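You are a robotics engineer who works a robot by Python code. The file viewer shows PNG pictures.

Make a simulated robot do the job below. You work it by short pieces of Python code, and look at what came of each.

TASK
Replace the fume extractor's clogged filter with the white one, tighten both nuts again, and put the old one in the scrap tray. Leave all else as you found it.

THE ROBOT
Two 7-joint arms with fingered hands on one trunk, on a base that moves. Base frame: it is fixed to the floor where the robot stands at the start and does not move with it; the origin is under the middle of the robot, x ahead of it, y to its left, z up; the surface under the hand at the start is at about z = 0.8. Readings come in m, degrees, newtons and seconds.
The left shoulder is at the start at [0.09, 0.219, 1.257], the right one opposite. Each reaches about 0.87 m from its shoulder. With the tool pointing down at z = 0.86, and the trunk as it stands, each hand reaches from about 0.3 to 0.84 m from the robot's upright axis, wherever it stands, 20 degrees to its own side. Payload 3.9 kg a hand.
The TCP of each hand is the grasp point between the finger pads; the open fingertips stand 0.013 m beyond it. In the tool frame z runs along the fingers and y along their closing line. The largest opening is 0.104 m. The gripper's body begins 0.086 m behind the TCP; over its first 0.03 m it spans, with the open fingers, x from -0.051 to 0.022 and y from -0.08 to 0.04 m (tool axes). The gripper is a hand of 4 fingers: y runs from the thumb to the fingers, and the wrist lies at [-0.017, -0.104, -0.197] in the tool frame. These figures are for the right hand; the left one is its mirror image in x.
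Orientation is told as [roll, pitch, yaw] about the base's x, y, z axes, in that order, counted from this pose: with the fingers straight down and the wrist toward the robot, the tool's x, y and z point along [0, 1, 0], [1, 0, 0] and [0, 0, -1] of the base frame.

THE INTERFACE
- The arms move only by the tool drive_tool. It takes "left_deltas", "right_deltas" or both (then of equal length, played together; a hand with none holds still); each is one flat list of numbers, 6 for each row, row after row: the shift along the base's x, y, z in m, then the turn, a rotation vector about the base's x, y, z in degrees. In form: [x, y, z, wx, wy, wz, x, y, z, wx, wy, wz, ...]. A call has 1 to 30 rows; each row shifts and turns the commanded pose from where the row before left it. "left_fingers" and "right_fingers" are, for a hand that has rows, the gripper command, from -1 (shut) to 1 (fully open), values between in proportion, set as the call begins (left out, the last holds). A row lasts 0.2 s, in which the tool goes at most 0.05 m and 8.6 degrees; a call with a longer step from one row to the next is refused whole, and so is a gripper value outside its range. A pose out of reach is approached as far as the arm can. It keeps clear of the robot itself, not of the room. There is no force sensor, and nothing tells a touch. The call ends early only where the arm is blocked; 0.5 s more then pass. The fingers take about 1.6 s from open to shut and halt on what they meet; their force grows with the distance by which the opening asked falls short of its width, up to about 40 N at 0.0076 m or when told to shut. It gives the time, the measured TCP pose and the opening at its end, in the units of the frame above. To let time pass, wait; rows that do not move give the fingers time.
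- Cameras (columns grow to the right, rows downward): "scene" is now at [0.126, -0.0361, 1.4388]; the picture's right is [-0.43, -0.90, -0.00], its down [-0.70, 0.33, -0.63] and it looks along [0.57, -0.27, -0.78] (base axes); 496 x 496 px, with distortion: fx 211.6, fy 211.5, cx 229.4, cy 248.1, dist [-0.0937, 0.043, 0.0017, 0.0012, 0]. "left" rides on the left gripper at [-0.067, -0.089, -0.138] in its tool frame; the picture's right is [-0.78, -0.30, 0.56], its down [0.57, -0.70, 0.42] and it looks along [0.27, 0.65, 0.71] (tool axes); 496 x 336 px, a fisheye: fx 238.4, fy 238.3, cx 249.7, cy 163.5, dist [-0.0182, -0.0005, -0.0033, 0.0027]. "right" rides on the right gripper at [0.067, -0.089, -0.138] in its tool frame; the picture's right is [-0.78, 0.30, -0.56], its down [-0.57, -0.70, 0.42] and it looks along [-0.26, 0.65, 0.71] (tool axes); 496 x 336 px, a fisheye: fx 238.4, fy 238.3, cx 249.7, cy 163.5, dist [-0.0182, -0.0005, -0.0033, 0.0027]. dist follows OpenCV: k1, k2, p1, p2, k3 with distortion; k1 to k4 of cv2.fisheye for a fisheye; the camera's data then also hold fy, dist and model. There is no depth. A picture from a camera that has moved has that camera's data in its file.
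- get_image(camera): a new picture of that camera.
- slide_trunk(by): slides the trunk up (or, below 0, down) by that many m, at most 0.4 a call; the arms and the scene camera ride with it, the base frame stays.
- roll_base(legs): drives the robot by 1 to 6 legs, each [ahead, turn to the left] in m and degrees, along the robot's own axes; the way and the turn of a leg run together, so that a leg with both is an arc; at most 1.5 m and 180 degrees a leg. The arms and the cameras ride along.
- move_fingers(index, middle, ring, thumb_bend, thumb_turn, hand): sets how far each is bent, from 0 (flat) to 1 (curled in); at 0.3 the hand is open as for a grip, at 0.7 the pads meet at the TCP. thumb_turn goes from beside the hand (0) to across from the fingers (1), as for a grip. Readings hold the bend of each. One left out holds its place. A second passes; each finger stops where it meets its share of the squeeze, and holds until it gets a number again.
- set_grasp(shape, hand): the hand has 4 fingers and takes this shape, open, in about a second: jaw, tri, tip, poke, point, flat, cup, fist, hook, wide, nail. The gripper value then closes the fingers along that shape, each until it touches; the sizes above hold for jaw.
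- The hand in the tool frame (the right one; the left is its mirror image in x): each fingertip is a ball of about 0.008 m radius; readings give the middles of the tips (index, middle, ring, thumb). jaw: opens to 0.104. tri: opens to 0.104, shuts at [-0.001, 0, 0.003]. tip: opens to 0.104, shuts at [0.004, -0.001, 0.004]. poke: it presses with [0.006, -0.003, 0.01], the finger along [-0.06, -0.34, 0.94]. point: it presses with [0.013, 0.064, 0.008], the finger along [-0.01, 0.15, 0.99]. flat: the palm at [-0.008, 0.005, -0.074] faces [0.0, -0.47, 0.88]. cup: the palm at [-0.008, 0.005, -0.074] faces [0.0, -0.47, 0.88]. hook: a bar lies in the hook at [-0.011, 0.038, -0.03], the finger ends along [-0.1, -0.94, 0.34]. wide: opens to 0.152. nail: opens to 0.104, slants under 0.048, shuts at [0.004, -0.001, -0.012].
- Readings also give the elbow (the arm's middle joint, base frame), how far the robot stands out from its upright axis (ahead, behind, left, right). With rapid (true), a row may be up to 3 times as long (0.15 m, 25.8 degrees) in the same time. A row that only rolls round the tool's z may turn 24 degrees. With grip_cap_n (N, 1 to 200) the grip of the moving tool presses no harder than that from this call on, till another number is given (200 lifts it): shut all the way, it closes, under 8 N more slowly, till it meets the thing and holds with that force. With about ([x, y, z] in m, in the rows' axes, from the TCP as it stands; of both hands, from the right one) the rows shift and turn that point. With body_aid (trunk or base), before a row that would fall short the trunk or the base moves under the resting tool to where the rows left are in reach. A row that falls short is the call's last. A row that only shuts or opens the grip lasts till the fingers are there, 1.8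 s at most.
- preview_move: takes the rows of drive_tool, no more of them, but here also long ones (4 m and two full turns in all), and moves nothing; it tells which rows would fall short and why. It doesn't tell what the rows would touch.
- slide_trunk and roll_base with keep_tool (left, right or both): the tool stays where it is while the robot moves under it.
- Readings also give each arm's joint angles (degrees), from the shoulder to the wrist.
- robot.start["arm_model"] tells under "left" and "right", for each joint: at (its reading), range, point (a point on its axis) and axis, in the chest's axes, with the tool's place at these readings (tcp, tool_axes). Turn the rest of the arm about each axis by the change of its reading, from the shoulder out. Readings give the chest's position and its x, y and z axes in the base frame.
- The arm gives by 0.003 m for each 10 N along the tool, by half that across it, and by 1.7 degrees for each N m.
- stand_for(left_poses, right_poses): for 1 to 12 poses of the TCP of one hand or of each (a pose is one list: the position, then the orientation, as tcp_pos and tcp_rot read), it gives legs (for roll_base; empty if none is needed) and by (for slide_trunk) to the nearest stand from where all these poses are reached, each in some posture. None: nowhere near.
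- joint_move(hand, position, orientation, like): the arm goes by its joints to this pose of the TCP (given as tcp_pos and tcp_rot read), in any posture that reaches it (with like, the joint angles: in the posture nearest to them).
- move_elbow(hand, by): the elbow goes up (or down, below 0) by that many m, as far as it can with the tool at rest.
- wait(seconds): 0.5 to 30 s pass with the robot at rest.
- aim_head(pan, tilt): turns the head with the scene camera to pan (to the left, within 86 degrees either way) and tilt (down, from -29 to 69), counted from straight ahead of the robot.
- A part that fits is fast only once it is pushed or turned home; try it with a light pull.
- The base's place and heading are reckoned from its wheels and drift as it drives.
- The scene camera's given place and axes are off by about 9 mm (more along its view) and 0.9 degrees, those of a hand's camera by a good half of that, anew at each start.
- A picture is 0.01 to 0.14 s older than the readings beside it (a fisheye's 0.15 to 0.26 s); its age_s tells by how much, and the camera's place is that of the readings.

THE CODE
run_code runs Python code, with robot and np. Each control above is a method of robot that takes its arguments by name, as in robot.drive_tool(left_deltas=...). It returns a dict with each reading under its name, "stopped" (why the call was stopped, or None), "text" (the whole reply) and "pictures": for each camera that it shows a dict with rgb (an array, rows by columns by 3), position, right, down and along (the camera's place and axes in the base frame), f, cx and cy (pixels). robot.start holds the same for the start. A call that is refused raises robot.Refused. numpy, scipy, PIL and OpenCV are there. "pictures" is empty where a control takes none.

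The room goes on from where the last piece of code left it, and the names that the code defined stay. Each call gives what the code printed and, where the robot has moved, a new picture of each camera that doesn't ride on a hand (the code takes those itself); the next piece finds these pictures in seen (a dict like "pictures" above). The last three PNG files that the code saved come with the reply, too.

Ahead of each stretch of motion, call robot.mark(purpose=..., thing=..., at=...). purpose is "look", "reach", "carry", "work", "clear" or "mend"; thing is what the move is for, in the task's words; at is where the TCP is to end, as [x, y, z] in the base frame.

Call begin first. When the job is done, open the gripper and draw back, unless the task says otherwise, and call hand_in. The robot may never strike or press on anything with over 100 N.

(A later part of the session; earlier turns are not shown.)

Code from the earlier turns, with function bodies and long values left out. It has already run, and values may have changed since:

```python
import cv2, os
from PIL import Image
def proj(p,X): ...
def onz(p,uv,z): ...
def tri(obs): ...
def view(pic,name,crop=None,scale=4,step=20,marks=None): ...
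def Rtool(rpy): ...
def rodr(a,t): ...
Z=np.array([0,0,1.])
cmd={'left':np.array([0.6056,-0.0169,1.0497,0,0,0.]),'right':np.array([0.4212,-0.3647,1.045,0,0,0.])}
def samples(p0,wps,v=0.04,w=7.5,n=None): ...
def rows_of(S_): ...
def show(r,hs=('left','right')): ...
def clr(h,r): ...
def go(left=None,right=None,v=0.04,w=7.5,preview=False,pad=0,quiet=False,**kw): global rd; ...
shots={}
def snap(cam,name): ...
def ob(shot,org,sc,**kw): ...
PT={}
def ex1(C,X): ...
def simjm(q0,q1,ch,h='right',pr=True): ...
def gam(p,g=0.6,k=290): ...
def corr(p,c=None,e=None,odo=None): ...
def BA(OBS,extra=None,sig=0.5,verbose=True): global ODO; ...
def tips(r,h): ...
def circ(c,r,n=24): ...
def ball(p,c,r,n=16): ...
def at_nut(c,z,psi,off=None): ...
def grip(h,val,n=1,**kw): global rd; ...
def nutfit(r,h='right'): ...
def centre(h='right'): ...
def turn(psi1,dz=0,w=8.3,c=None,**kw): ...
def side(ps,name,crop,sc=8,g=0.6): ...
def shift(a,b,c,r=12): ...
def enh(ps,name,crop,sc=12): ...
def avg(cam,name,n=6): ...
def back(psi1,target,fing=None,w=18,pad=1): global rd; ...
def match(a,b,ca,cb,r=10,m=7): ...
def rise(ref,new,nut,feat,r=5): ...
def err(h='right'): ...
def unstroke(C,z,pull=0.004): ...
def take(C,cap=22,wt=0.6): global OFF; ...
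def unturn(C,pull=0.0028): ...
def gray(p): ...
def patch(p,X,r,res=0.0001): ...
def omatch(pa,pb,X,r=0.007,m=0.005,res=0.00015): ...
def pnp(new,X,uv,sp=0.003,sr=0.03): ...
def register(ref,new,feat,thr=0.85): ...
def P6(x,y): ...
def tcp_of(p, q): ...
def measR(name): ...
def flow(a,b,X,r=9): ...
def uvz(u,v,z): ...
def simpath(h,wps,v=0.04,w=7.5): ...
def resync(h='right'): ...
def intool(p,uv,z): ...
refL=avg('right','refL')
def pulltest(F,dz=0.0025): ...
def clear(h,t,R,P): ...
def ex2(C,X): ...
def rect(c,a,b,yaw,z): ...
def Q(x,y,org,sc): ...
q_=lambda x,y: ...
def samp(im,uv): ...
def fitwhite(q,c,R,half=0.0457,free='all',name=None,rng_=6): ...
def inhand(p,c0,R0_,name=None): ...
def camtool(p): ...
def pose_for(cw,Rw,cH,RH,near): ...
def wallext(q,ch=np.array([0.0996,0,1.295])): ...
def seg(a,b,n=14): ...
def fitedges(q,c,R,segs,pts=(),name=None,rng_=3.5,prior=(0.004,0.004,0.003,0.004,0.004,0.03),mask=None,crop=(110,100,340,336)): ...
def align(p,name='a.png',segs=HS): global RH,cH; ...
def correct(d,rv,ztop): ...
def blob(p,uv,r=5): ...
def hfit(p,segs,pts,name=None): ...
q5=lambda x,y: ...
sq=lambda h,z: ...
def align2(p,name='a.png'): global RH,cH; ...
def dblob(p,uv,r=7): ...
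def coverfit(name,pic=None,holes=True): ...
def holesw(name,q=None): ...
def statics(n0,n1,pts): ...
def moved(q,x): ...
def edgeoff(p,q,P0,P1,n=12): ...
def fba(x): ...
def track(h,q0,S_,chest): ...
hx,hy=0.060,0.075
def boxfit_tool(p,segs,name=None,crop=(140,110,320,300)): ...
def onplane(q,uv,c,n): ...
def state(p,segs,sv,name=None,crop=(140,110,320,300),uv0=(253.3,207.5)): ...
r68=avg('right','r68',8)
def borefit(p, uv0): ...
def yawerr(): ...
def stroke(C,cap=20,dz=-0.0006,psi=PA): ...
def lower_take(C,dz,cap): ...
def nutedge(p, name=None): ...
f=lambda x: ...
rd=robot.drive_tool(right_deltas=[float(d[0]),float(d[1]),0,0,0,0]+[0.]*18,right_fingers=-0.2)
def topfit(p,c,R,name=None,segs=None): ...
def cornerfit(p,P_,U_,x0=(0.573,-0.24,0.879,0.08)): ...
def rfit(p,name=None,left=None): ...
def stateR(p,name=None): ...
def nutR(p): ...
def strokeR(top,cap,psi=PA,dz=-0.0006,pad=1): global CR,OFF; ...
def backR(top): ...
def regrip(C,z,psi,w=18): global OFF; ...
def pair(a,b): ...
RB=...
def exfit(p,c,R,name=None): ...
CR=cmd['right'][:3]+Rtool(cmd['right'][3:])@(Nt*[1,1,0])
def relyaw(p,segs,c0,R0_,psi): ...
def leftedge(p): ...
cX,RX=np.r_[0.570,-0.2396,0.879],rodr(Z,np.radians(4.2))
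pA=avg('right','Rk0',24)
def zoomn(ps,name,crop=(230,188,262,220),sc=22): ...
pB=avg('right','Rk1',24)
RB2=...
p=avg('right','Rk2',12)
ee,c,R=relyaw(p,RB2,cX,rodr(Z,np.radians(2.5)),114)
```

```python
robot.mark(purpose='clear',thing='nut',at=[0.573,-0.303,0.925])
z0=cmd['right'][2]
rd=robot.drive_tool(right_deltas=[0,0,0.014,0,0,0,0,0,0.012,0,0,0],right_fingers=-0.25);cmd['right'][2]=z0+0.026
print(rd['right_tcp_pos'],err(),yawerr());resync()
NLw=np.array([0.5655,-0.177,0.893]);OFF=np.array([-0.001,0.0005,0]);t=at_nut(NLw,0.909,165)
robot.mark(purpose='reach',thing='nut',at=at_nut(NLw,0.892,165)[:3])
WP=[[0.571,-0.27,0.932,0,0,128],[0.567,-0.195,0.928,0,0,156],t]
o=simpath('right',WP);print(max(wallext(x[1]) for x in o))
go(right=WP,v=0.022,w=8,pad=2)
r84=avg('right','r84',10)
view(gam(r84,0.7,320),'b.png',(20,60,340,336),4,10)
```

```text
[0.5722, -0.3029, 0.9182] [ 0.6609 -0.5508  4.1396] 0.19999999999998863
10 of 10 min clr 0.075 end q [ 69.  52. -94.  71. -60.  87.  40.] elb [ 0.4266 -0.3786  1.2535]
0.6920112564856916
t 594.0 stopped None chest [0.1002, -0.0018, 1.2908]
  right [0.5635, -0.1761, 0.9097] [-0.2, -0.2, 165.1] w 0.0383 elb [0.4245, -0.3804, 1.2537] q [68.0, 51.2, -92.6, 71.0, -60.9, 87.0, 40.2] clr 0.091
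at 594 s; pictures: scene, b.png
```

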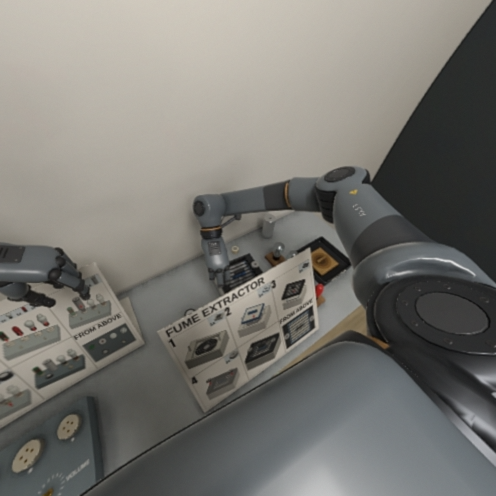

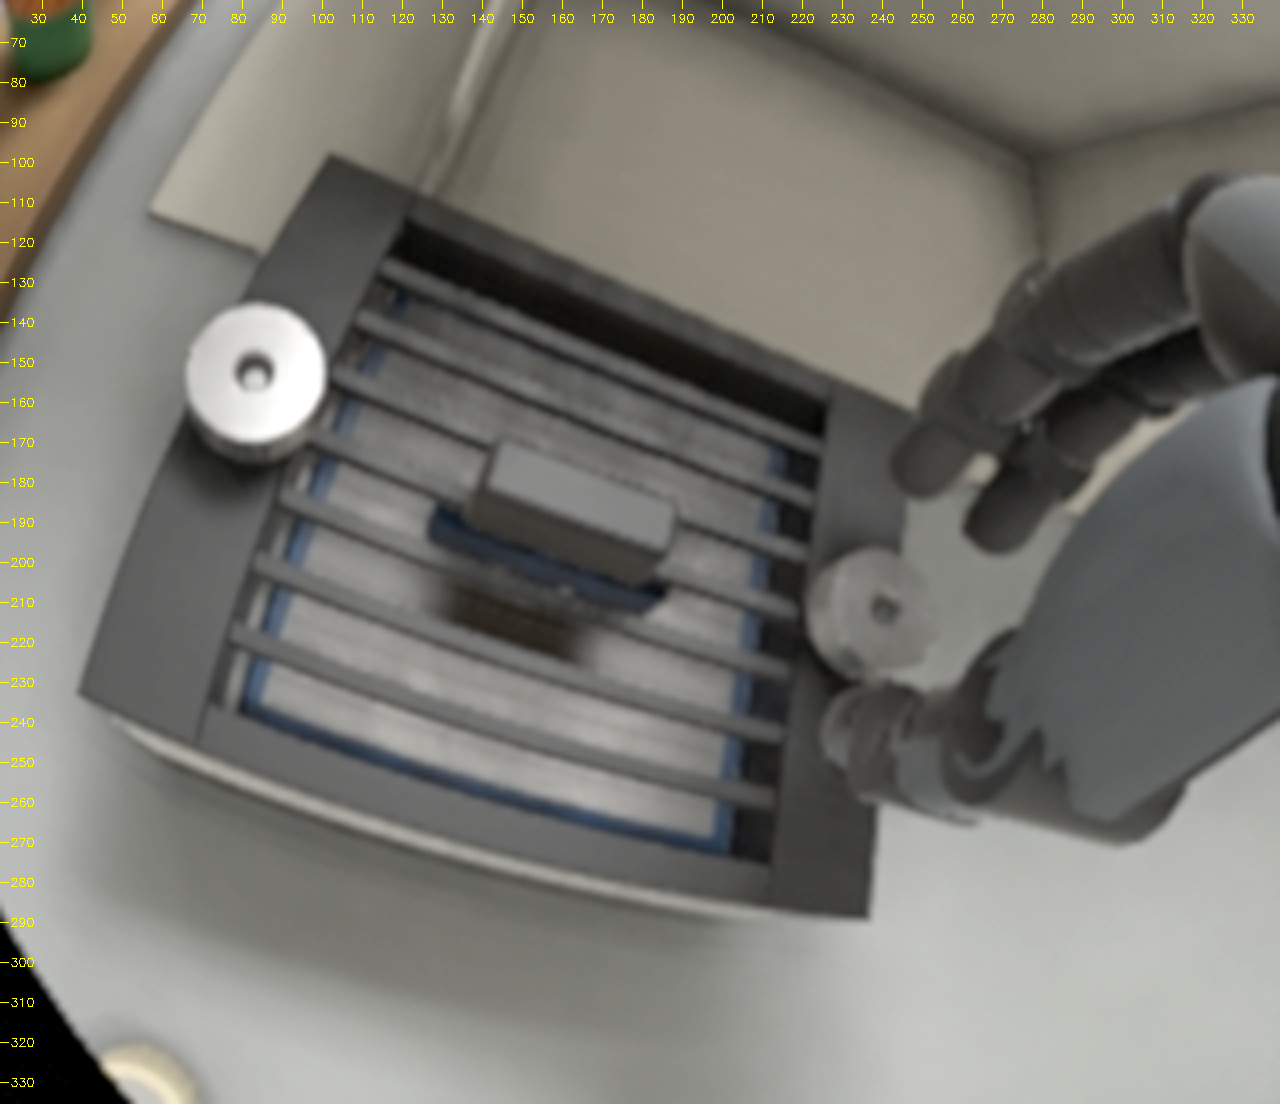

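```python
cE,RE=cornerfit(r84,[(hx,hy,0),(hx,-hy,0),(-hx,-hy,0),(0,-0.0626,0.014),(0,0.0626,0.014)],[(236.7,289),(39,232.5),(102,97.8),(83.2,152.6),(240.5,211.6)],(0.565,-0.24,0.879,0.0))
TOPS2=seg((hx,-0.07,0),(hx,0.07,0),20)+seg((-0.055,-hy,0),(-0.025,-hy,0),8)+seg((0.055,-hy,0),(0.015,-hy,0),9)+seg((-hx,-0.07,0),(-hx,0.05,0),18)+seg((0.057,hy,0),(0.04,hy,0),6)
ee,c,R=relyaw(r84,TOPS2,cE,RE,165);print(ee,c+R@[0,0.0626,0.014])
dz=r84['rd']['right_tcp_pos'][2]-(cE[2]+0.014);dz=(dz+(c+R@[0,0.0626,0.014])[2])/2
Nt=onz(camtool(r84),dblob(r84,(240.5,211.6),3),dz);print(Nt)
CL=cmd['right'][:3]+Rtool(cmd['right'][3:])@(Nt*[1,1,0]);t=at_nut(CL,cmd['right'][2]-dz-0.0005,165);w1=list(t);w1[2]=cmd['right'][2]-0.005
go(right=[w1,t],v=0.004,pad=2)
r85=avg('right','r85',8);b=dblob(r85,(253,209),4);print(b,onz(camtool(r85),b,-0.0005),err())
ee,c,R=relyaw(r85,TOPS2,cE,RE,165);print(ee,c+R@[0,0.0626,0.014])
view(gam(r85,0.7,340),'a.png',(218,175,288,245),13,5,[b])
```

```text
corners [ 0.5642 -0.2405  0.8793] 0.55 [ 0.4  0.3  0.4  0.3  0.2 -0.4 -0.1 -0.3 -0.8  0.1]
[-0.3683  0.0977  0.2579] [0.001  0.0007 0.0157]
[0.0003 0.0028 0.0161]
t 595.9 stopped None chest [0.1002, -0.002, 1.2908]
  right [0.5635, -0.1775, 0.8932] [-0.2, -0.2, 165.0] w 0.0383 elb [0.4231, -0.3745, 1.2407] q [66.7, 50.1, -93.1, 69.5, -61.4, 85.9, 39.1] clr 0.081
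[254.5503 208.8943] [-0.002   0.0011 -0.0005] [0.2952 1.2172 0.7506]
[-0.2318  0.0673  0.4211] [-0.0006 -0.0008 -0.0008]
at 596 s; pictures: scene, a.png
```

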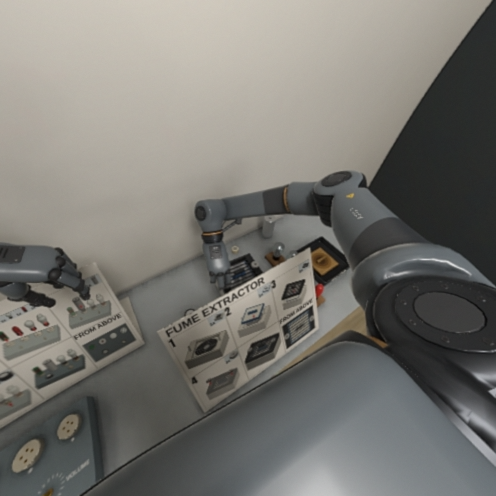

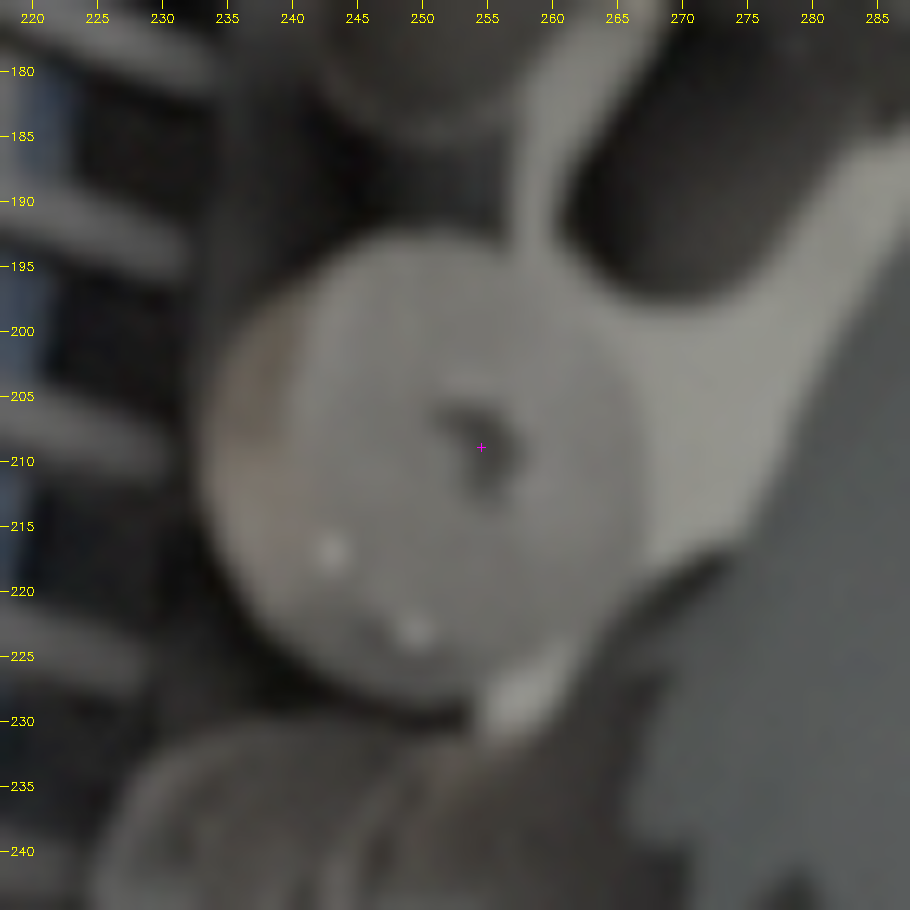

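```python
CL=cmd['right'][:3]+Rtool(cmd['right'][3:])@np.array([-0.0014,0.0006,0]);OFF=np.array([-0.0008,0.0006,0])
robot.mark(purpose='work',thing='nut',at=at_nut(CL,cmd['right'][2],145)[:3])
t=at_nut(CL,cmd['right'][2]-0.0004,165);d=np.array(t[:3])-cmd['right'][:3]
rd=robot.drive_tool(right_deltas=[float(x) for x in d]+[0,0,0],right_fingers=-0.45,grip_cap_n=200);cmd['right']=np.array(t,float)
grip('right',-1,3)
def reportL(psi,name):
    p=avg('right',name,10);ee,c,R=relyaw(p,TOPS2,cE,RE,psi);n=(c+R@[0,0.0626,0.014])*1e3
    print(psi,'edge %.1f'%leftedge(p),'lag %.1f'%yawerr(),'rel',np.round(ee,2),'nut',np.round(n,1),np.round(nutfit(rd)[0]*1e3,1),np.round(np.array(rd['right_fingertips'])[[0,1,3],:2]*1e3,1).tolist(),np.round(err(),1));return p,ee[2],n
p0,y0,n0=reportL(165,'Lm165')
for psi in(156,150,144):
    turn(psi,0,w=5,c=CL,pad=2,quiet=True);p,y,n=reportL(psi,'Lm%d'%psi)
    if y0-y>0.95 or abs(n[0]-n0[0])>1.5 or yawerr()>0.95 or n[2]-n0[2]>1.2: break
pair(p0,p)
```

```text
165 edge 234.2 lag -0.1 rel [-0.16  0.08  0.46] nut [-1.4 -0.3 -1.6] [-1.6  1.5] [[8.3, 15.1], [-10.6, 15.7], [0.3, -15.3]] [ 0.2 -2.4 -0.3]
156 edge 235.6 lag 0.6 rel [-0.21 -0.32  0.03] nut [-2.4  0.2 -1.2] [-1.6  1.3] [[8.3, 15.1], [-10.6, 15.7], [-3.2, -15.6]] [ 0.4 -2.7  0.2]
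150 edge 235.4 lag 0.4 rel [-0.61 -0.33 -0.05] nut [-2.3  0.6 -0.8] [-2.2  1.2] [[8.0, 14.5], [-10.6, 15.7], [-3.2, -15.6]] [ 0.3 -2.4  0.1]
144 edge 233.7 lag 0.8 rel [-0.85 -0.52 -0.06] nut [-2.3  0.3 -1.1] [-2.7  1.3] [[8.2, 14.2], [-11.3, 15.8], [-3.9, -15.6]] [-0.8 -2.9 -0.8]
at 602 s; pictures: scene, a.png, b.png
```

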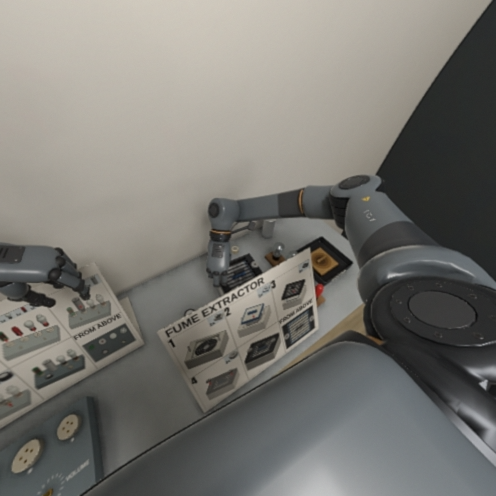

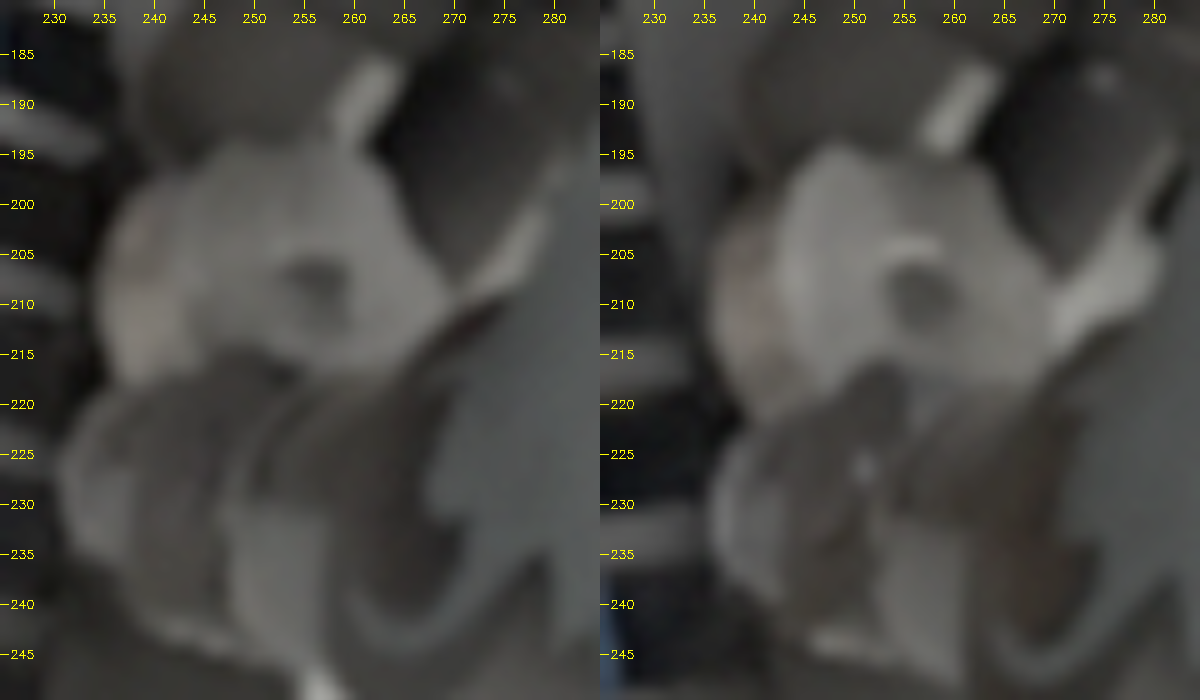

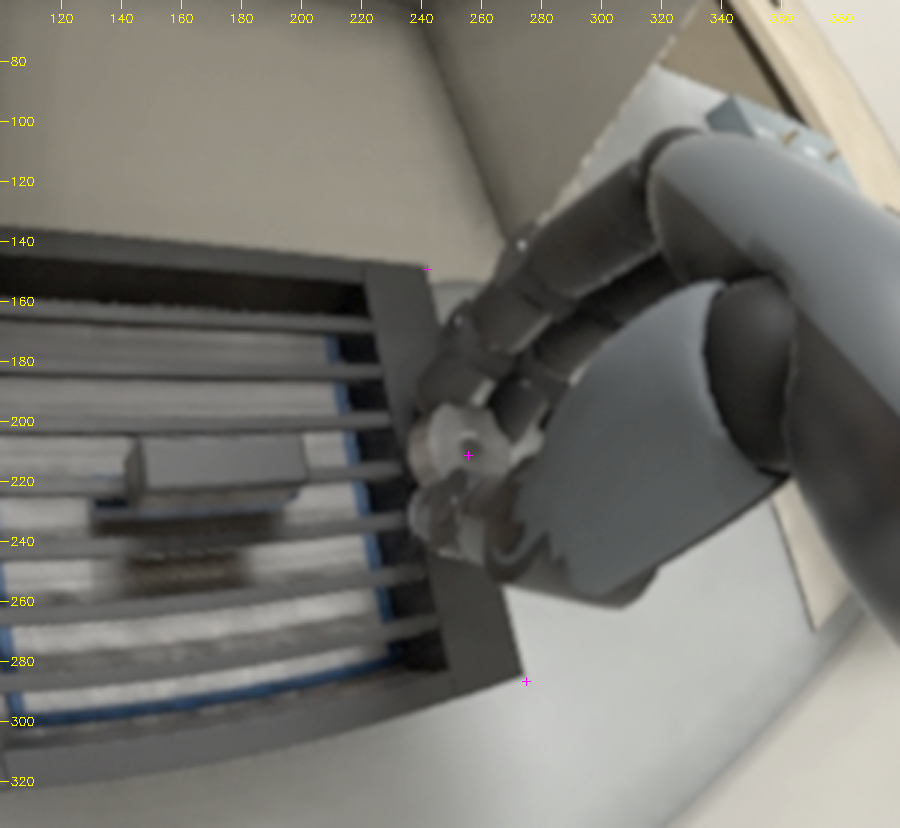

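```python
grip('right',-0.42,2)
p=avg('right','Ln',6);Nt=onz(camtool(p),dblob(p,(255,209),4),-0.001);print(Nt,yawerr(),err());ee,c,R=relyaw(p,TOPS2,cE,RE,144);print(ee,(c+R@[0,0.0626,0.014])*1e3)
view(gam(p,0.7,340),'a.png',(218,175,288,245),13,5)
```

```text
[-0.0008 -0.0005 -0.001 ] 0.30000000000001137 [ 2.2972  2.2095 -0.1494]
[-0.971  -0.3921  0.3503] [-0.2781 -1.0326 -0.0416]
at 603 s; pictures: scene, a.png
```

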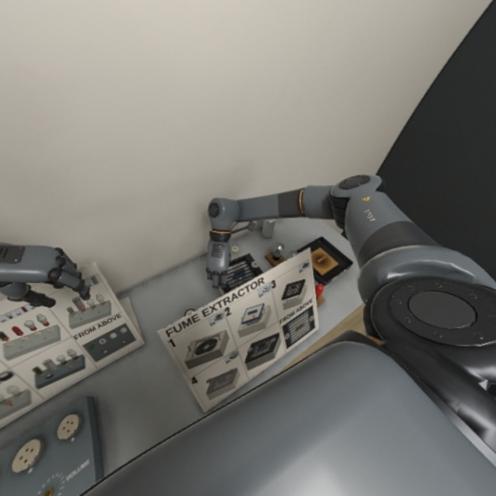

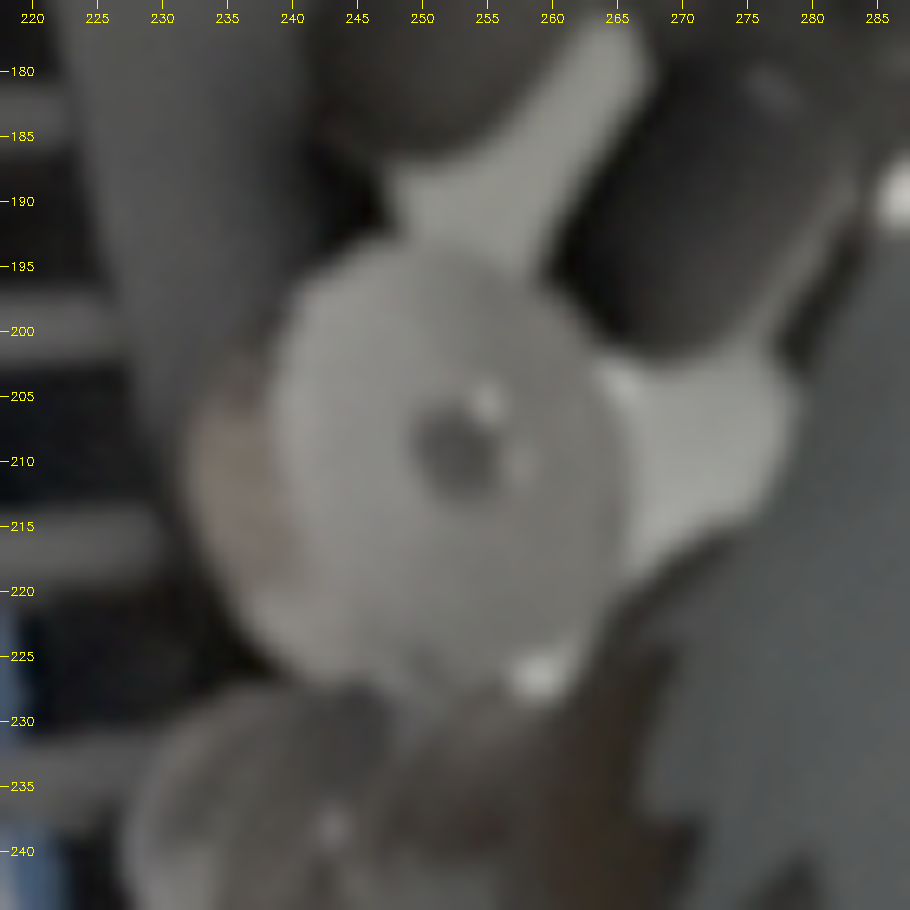

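```python
Nt=onz(camtool(p),np.array([252.6,209.3]),-0.0003);print(Nt)
CL=cmd['right'][:3]+Rtool(cmd['right'][3:])@(Nt*[1,1,0]);OFF=np.array([-0.0003,0.0003,0])
go(right=[at_nut(CL,cmd['right'][2]-0.0003,137)],v=0.003,w=8,quiet=True)
grip('right',-1,4)
p0,y0,n0=reportL(137,'Lo137')
turn(127,0,w=5,c=CL,pad=2,quiet=True);pA,y,n=reportL(127,'Lo127');pA=avg('right','Lo127',24)
ok=not(y0-y>1.1 or abs(n[0]-n0[0])>2 or n[2]-n0[2]>1.5)
if ok:
    turn(122.5,0,w=5,c=CL,pad=2,quiet=True);pB,y,n=reportL(122.5,'Lo122');pB=avg('right','Lo122',24)
else: pB=pA
pair(p0,pB);zoomn([pA,pB],'c.png',crop=(230,188,266,224),sc=22)
```

```text
[-0.0007 -0.     -0.0003]
137 edge 228.2 lag 0.4 rel [-0.81 -0.31  0.39] nut [ 0.2 -0.1 -0.8] [-0.8  2.3] [[8.4, 15.2], [-10.9, 14.5], [-1.3, -13.6]] [-0.3  0.4  0.2]
127 edge 231.9 lag 0.6 rel [-0.25 -0.22  0.05] nut [ 0.5 -0.5 -1.2] [0.3 0.7] [[8.4, 15.2], [-11.0, 12.8], [-3.4, -15.5]] [-0.2  0.7 -0. ]
122.5 edge 228.1 lag 0.4 rel [-0.09 -0.04  0.22] nut [ 1.  -0.7 -0.8] [0.3 0.7] [[8.4, 15.2], [-11.0, 12.8], [-3.4, -15.5]] [1.3 1.1 1.1]
at 608 s; pictures: scene, a.png, b.png, c.png
```

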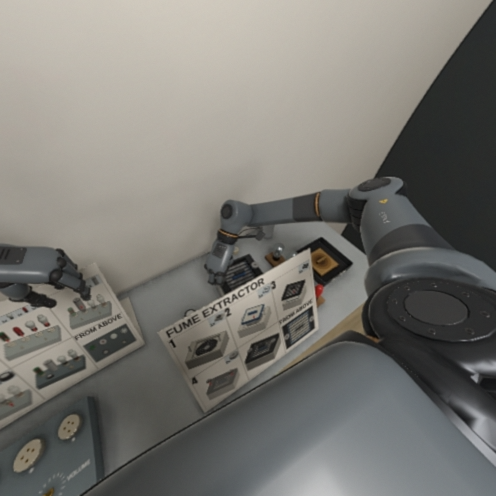

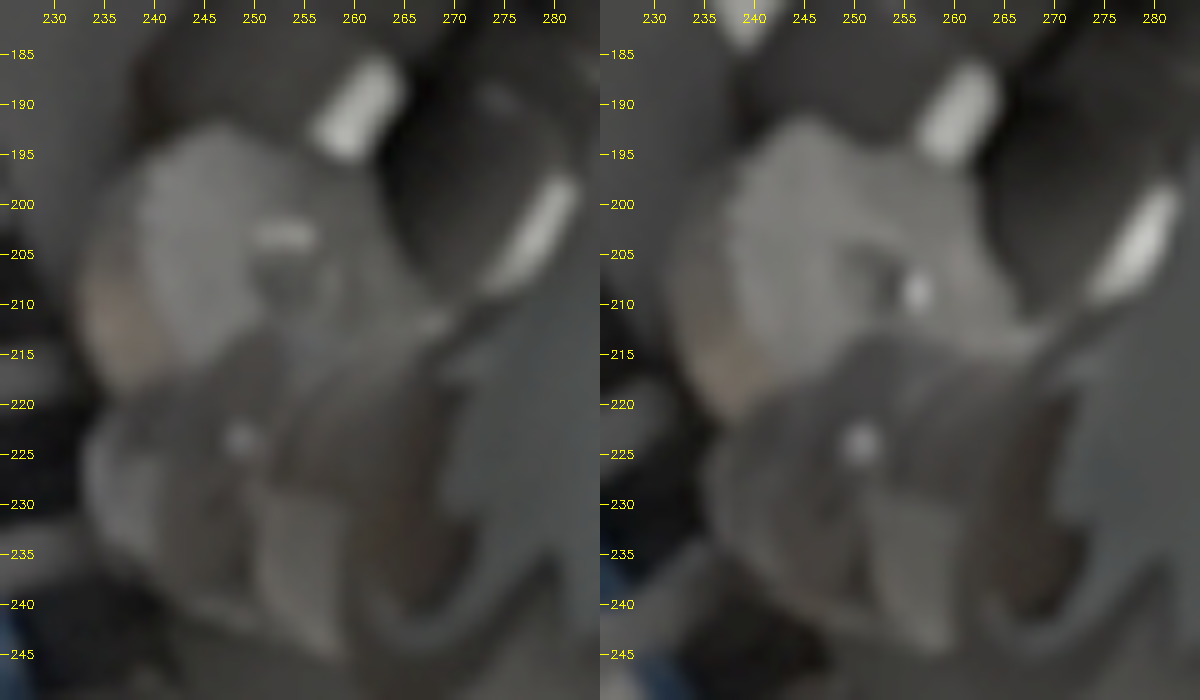

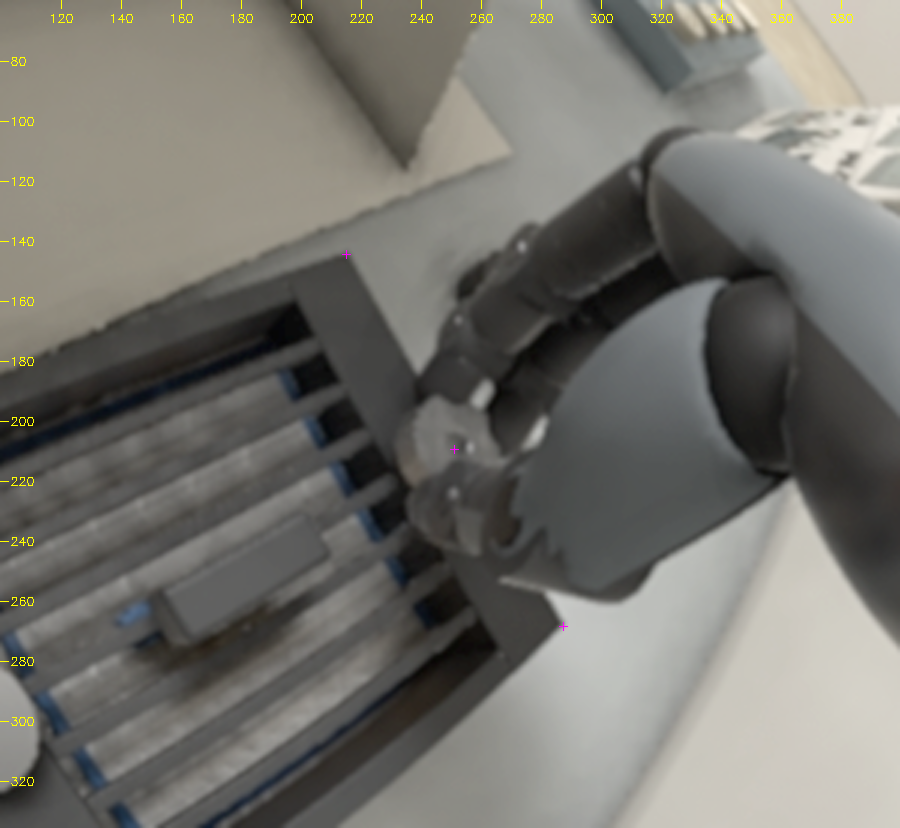

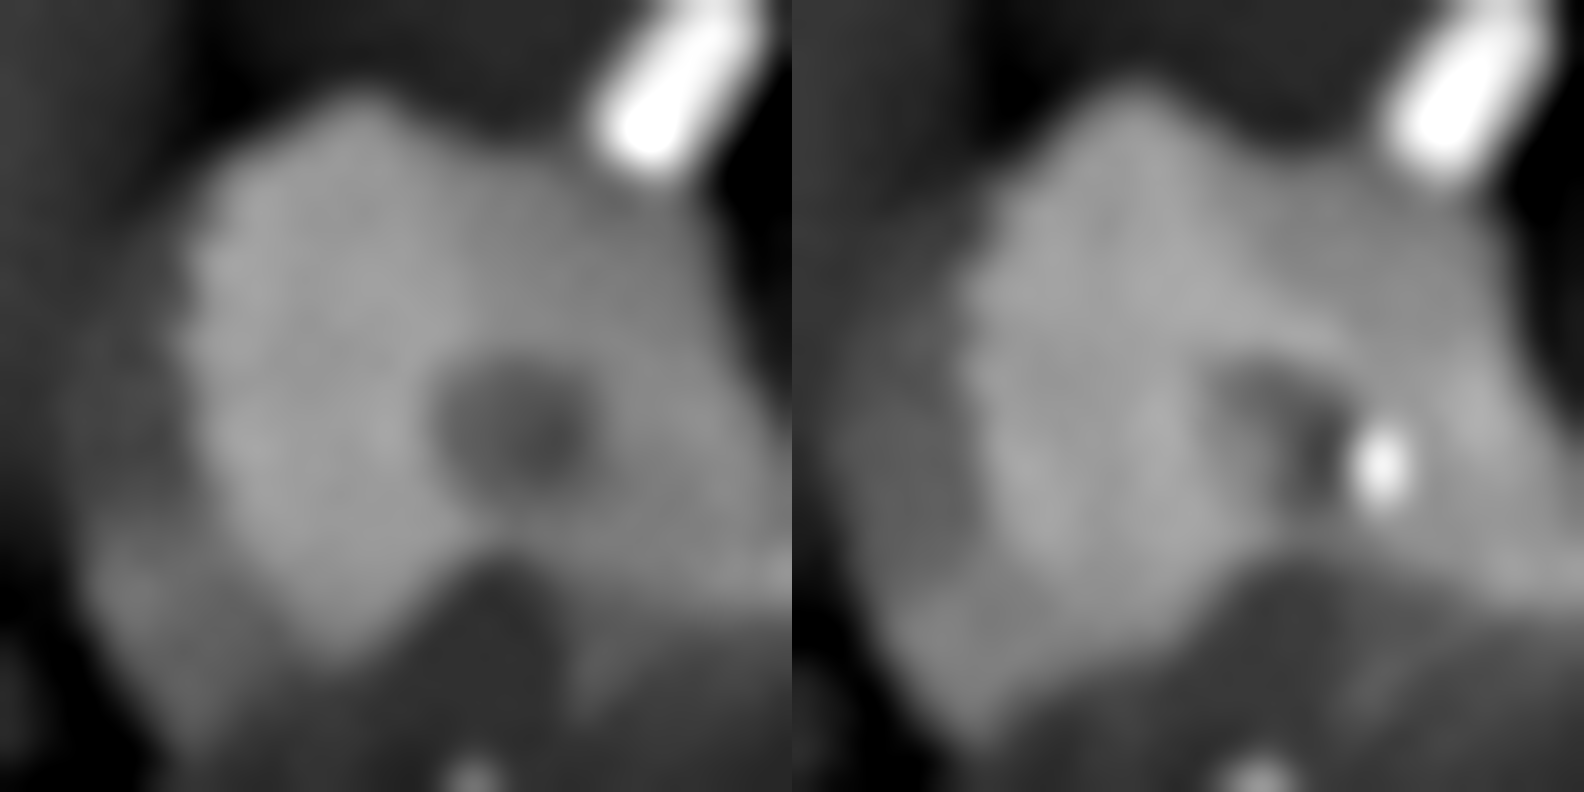

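```python
robot.mark(purpose='clear',thing='nut',at=[0.56,-0.40,1.06])
grip('right',-0.2,1)
c0=cmd['right'].copy()
go(right=[[c0[0],c0[1],0.925,0,0,122],[0.563,-0.205,0.96,0,0,120]],v=0.02,pad=1)
r86=avg('right','r86',10)
WP=[[0.562,-0.30,1.02,0,0,112],[0.56,-0.42,1.07,0,0,100]]
simpath('right',WP)
go(right=WP,left=[list(cmd['left'])],v=0.035,pad=2,right_fingers=1.0,left_fingers=1.0)
r87=avg('right','r87',10);s=avg('scene','s_h',10)
view(gam(r86,0.75,300),'a.png',None,3,20);view(gam(r87,0.75,300),'b.png',None,3,20);view(gam(s,0.85,290),'c.png',(140,180,380,400),5,20)
```

```text
t 611.6 stopped None chest [0.0993, -0.0004, 1.2939]
  right [0.5615, -0.2038, 0.9621] [-0.1, -0.3, 120.1] w 0.0426 elb [0.3596, -0.4523, 1.2833] q [61.6, 71.6, -85.5, 87.4, -49.8, 68.6, 70.9] clr 0.083
10 of 10 min clr 0.080 end q [ 60.  96. -82.  79. -37.  83.  63.] elb [ 0.261  -0.4976  1.3493]
t 613.9 stopped None chest [0.0995, -0.0005, 1.2939]
  left [0.5099, 0.1601, 1.1406] [0.0, -2.2, -94.8] w 0.0922 elb [0.2775, 0.4935, 1.3489] q [56.8, 93.0, -59.5, 116.4, -47.5, 62.7, 110.8] clr 0.188
  right [0.5606, -0.4193, 1.0695] [-0.1, -0.6, 100.0] w 0.0936 elb [0.2599, -0.5, 1.3474] q [57.6, 96.1, -79.8, 78.5, -37.4, 83.4, 63.3] clr 0.100
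at 620 s; pictures: scene, a.png, b.png, c.png
```

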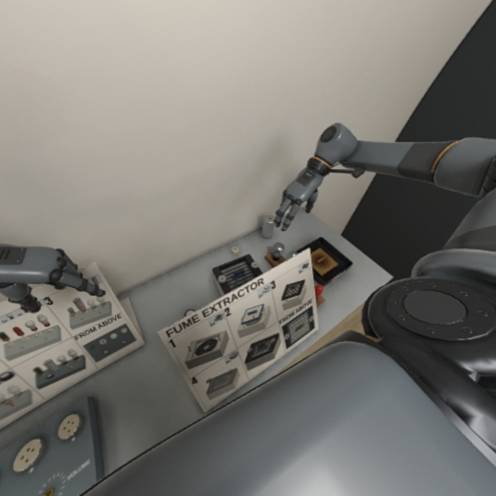

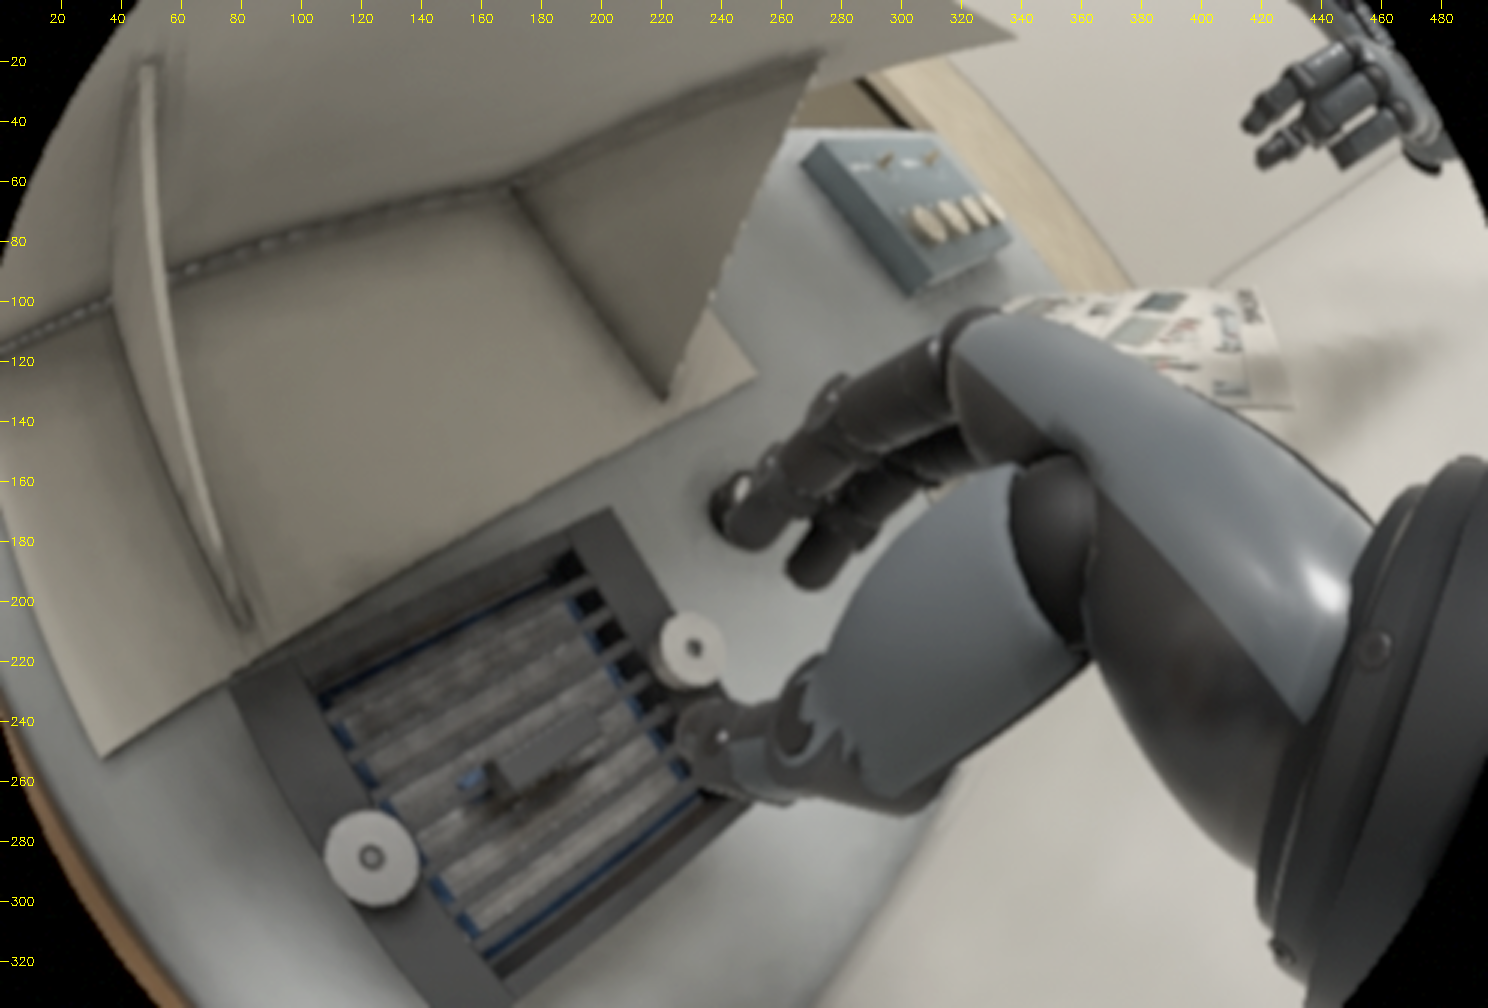

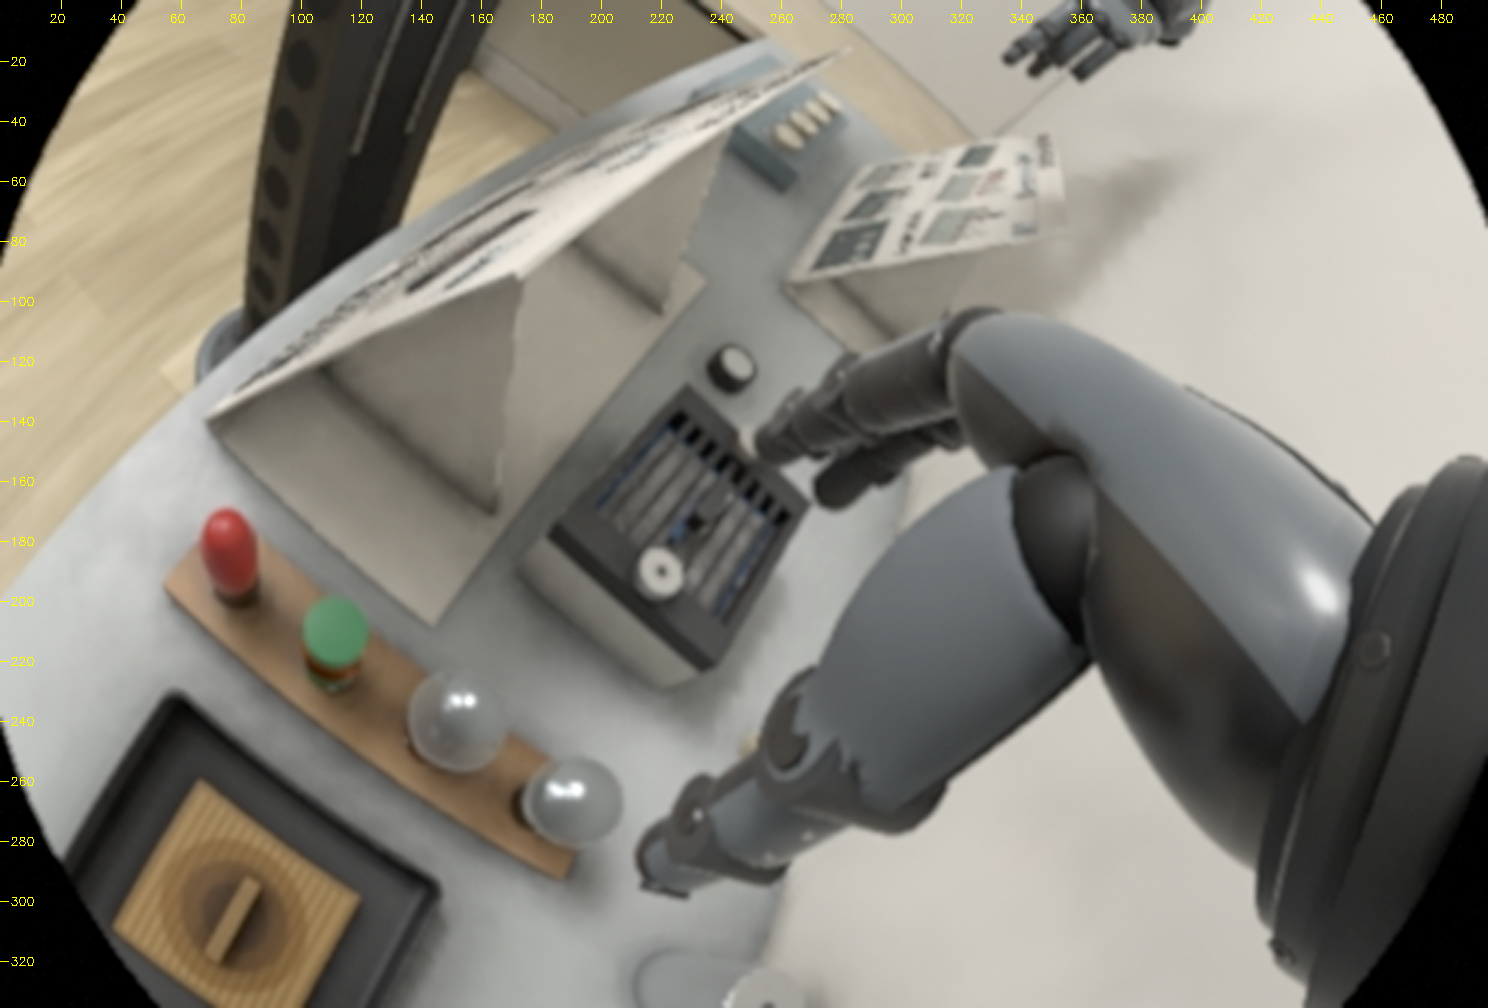

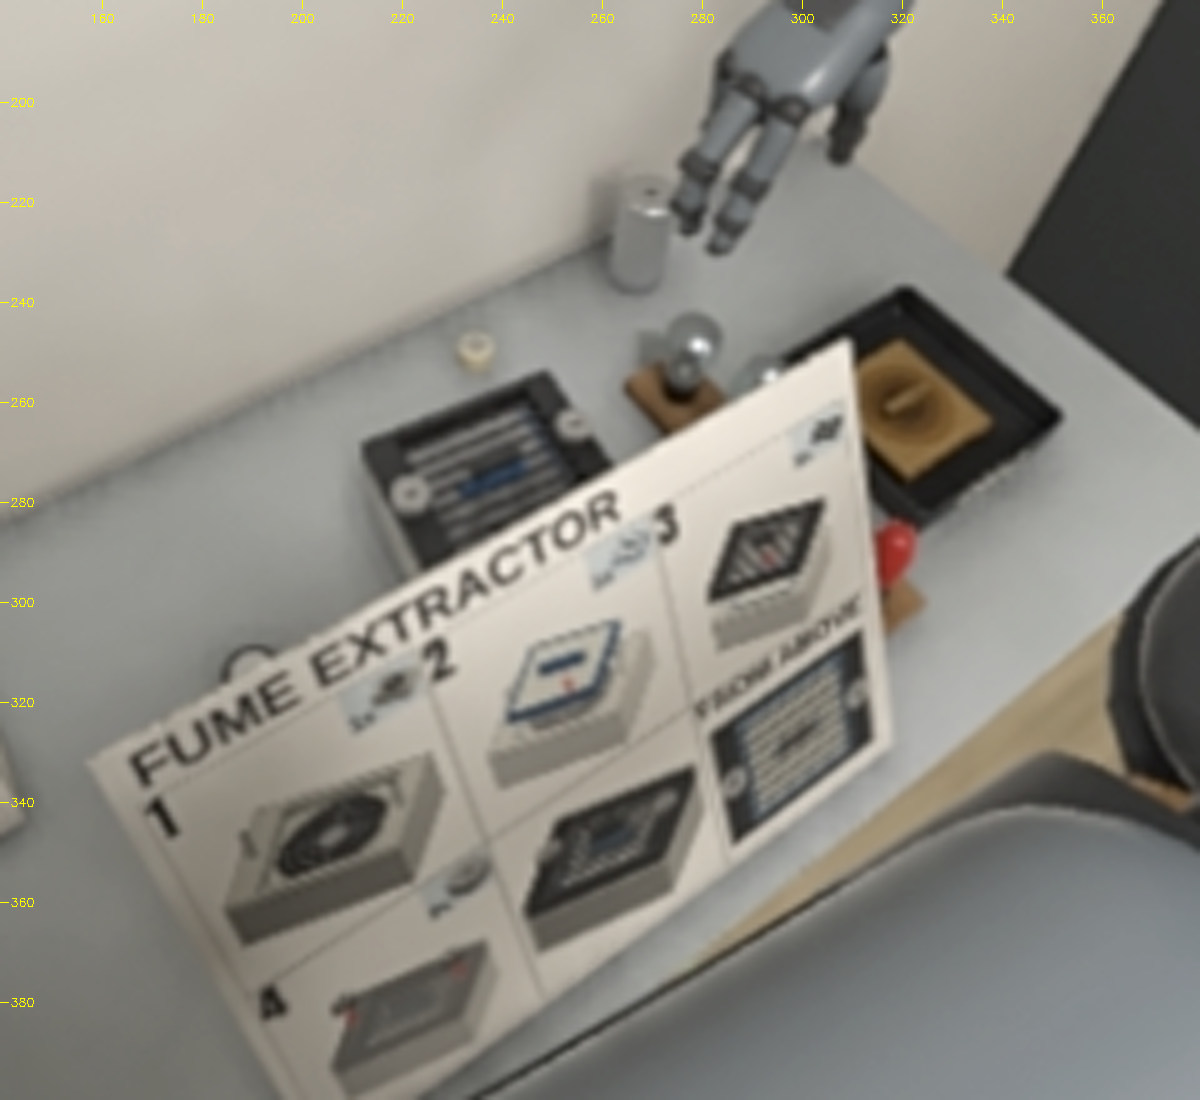

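```python
pr=[(corr(r84),np.array([83.2,152.6])),(corr(r86),np.array([123.5,285.3])),(corr(r87),dblob(r87,(220,190),3))]
print('right nut',tri(pr))
pl=[(corr(r84),dblob(r84,(240.5,211.6),3)),(corr(r86),dblob(r86,(231,215.5),3)),(corr(shots['Ln']),np.array([252.6,209.3])),(corr(s),np.array([221.7,278.3]))]
print('left nut',tri(pl));print('at the start',PT['nR'],PT['nL'])
c,R=cornerfit(r86,[(-hx,hy,0),(-hx,-hy,0),(0,-0.0626,0.014),(0,0.0626,0.014)],[(203,168.3),(75.5,227),(123.5,285.3),(231,215.5)],(0.564,-0.24,0.879,0))
K=['k1','k2','cyl','TL','TR','tray','plL','plR','BL','BR']
view(gam(s,0.85,290),'a.png',(140,190,380,420),5,20,proj(corr(s),[PT[k] for k in K]))
view(gam(r87,0.75,300),'b.png',(0,0,340,336),3,20,proj(corr(r87),[PT[k] for k in K]))
```

```text
right nut (array([ 0.5655, -0.3031,  0.8947]), [array([-0.6, -0.3]), array([ 0.4, -1. ]), array([0.1, 0.4])])
left nut (array([ 0.5634, -0.1765,  0.8935]), [array([0.6, 0.3]), array([-1. , -0.9]), array([1.1, 1.8]), array([ 0.2, -0. ])])
at the start [ 0.579  -0.3024  0.8931] [ 0.5643 -0.1773  0.8932]
  corners [ 0.5651 -0.2412  0.8819] 0.34 [ 0.5 -0.8  0.   0.7 -0.1 -0.6 -0.3  0.6]
at 620 s; pictures: a.png, b.png
```

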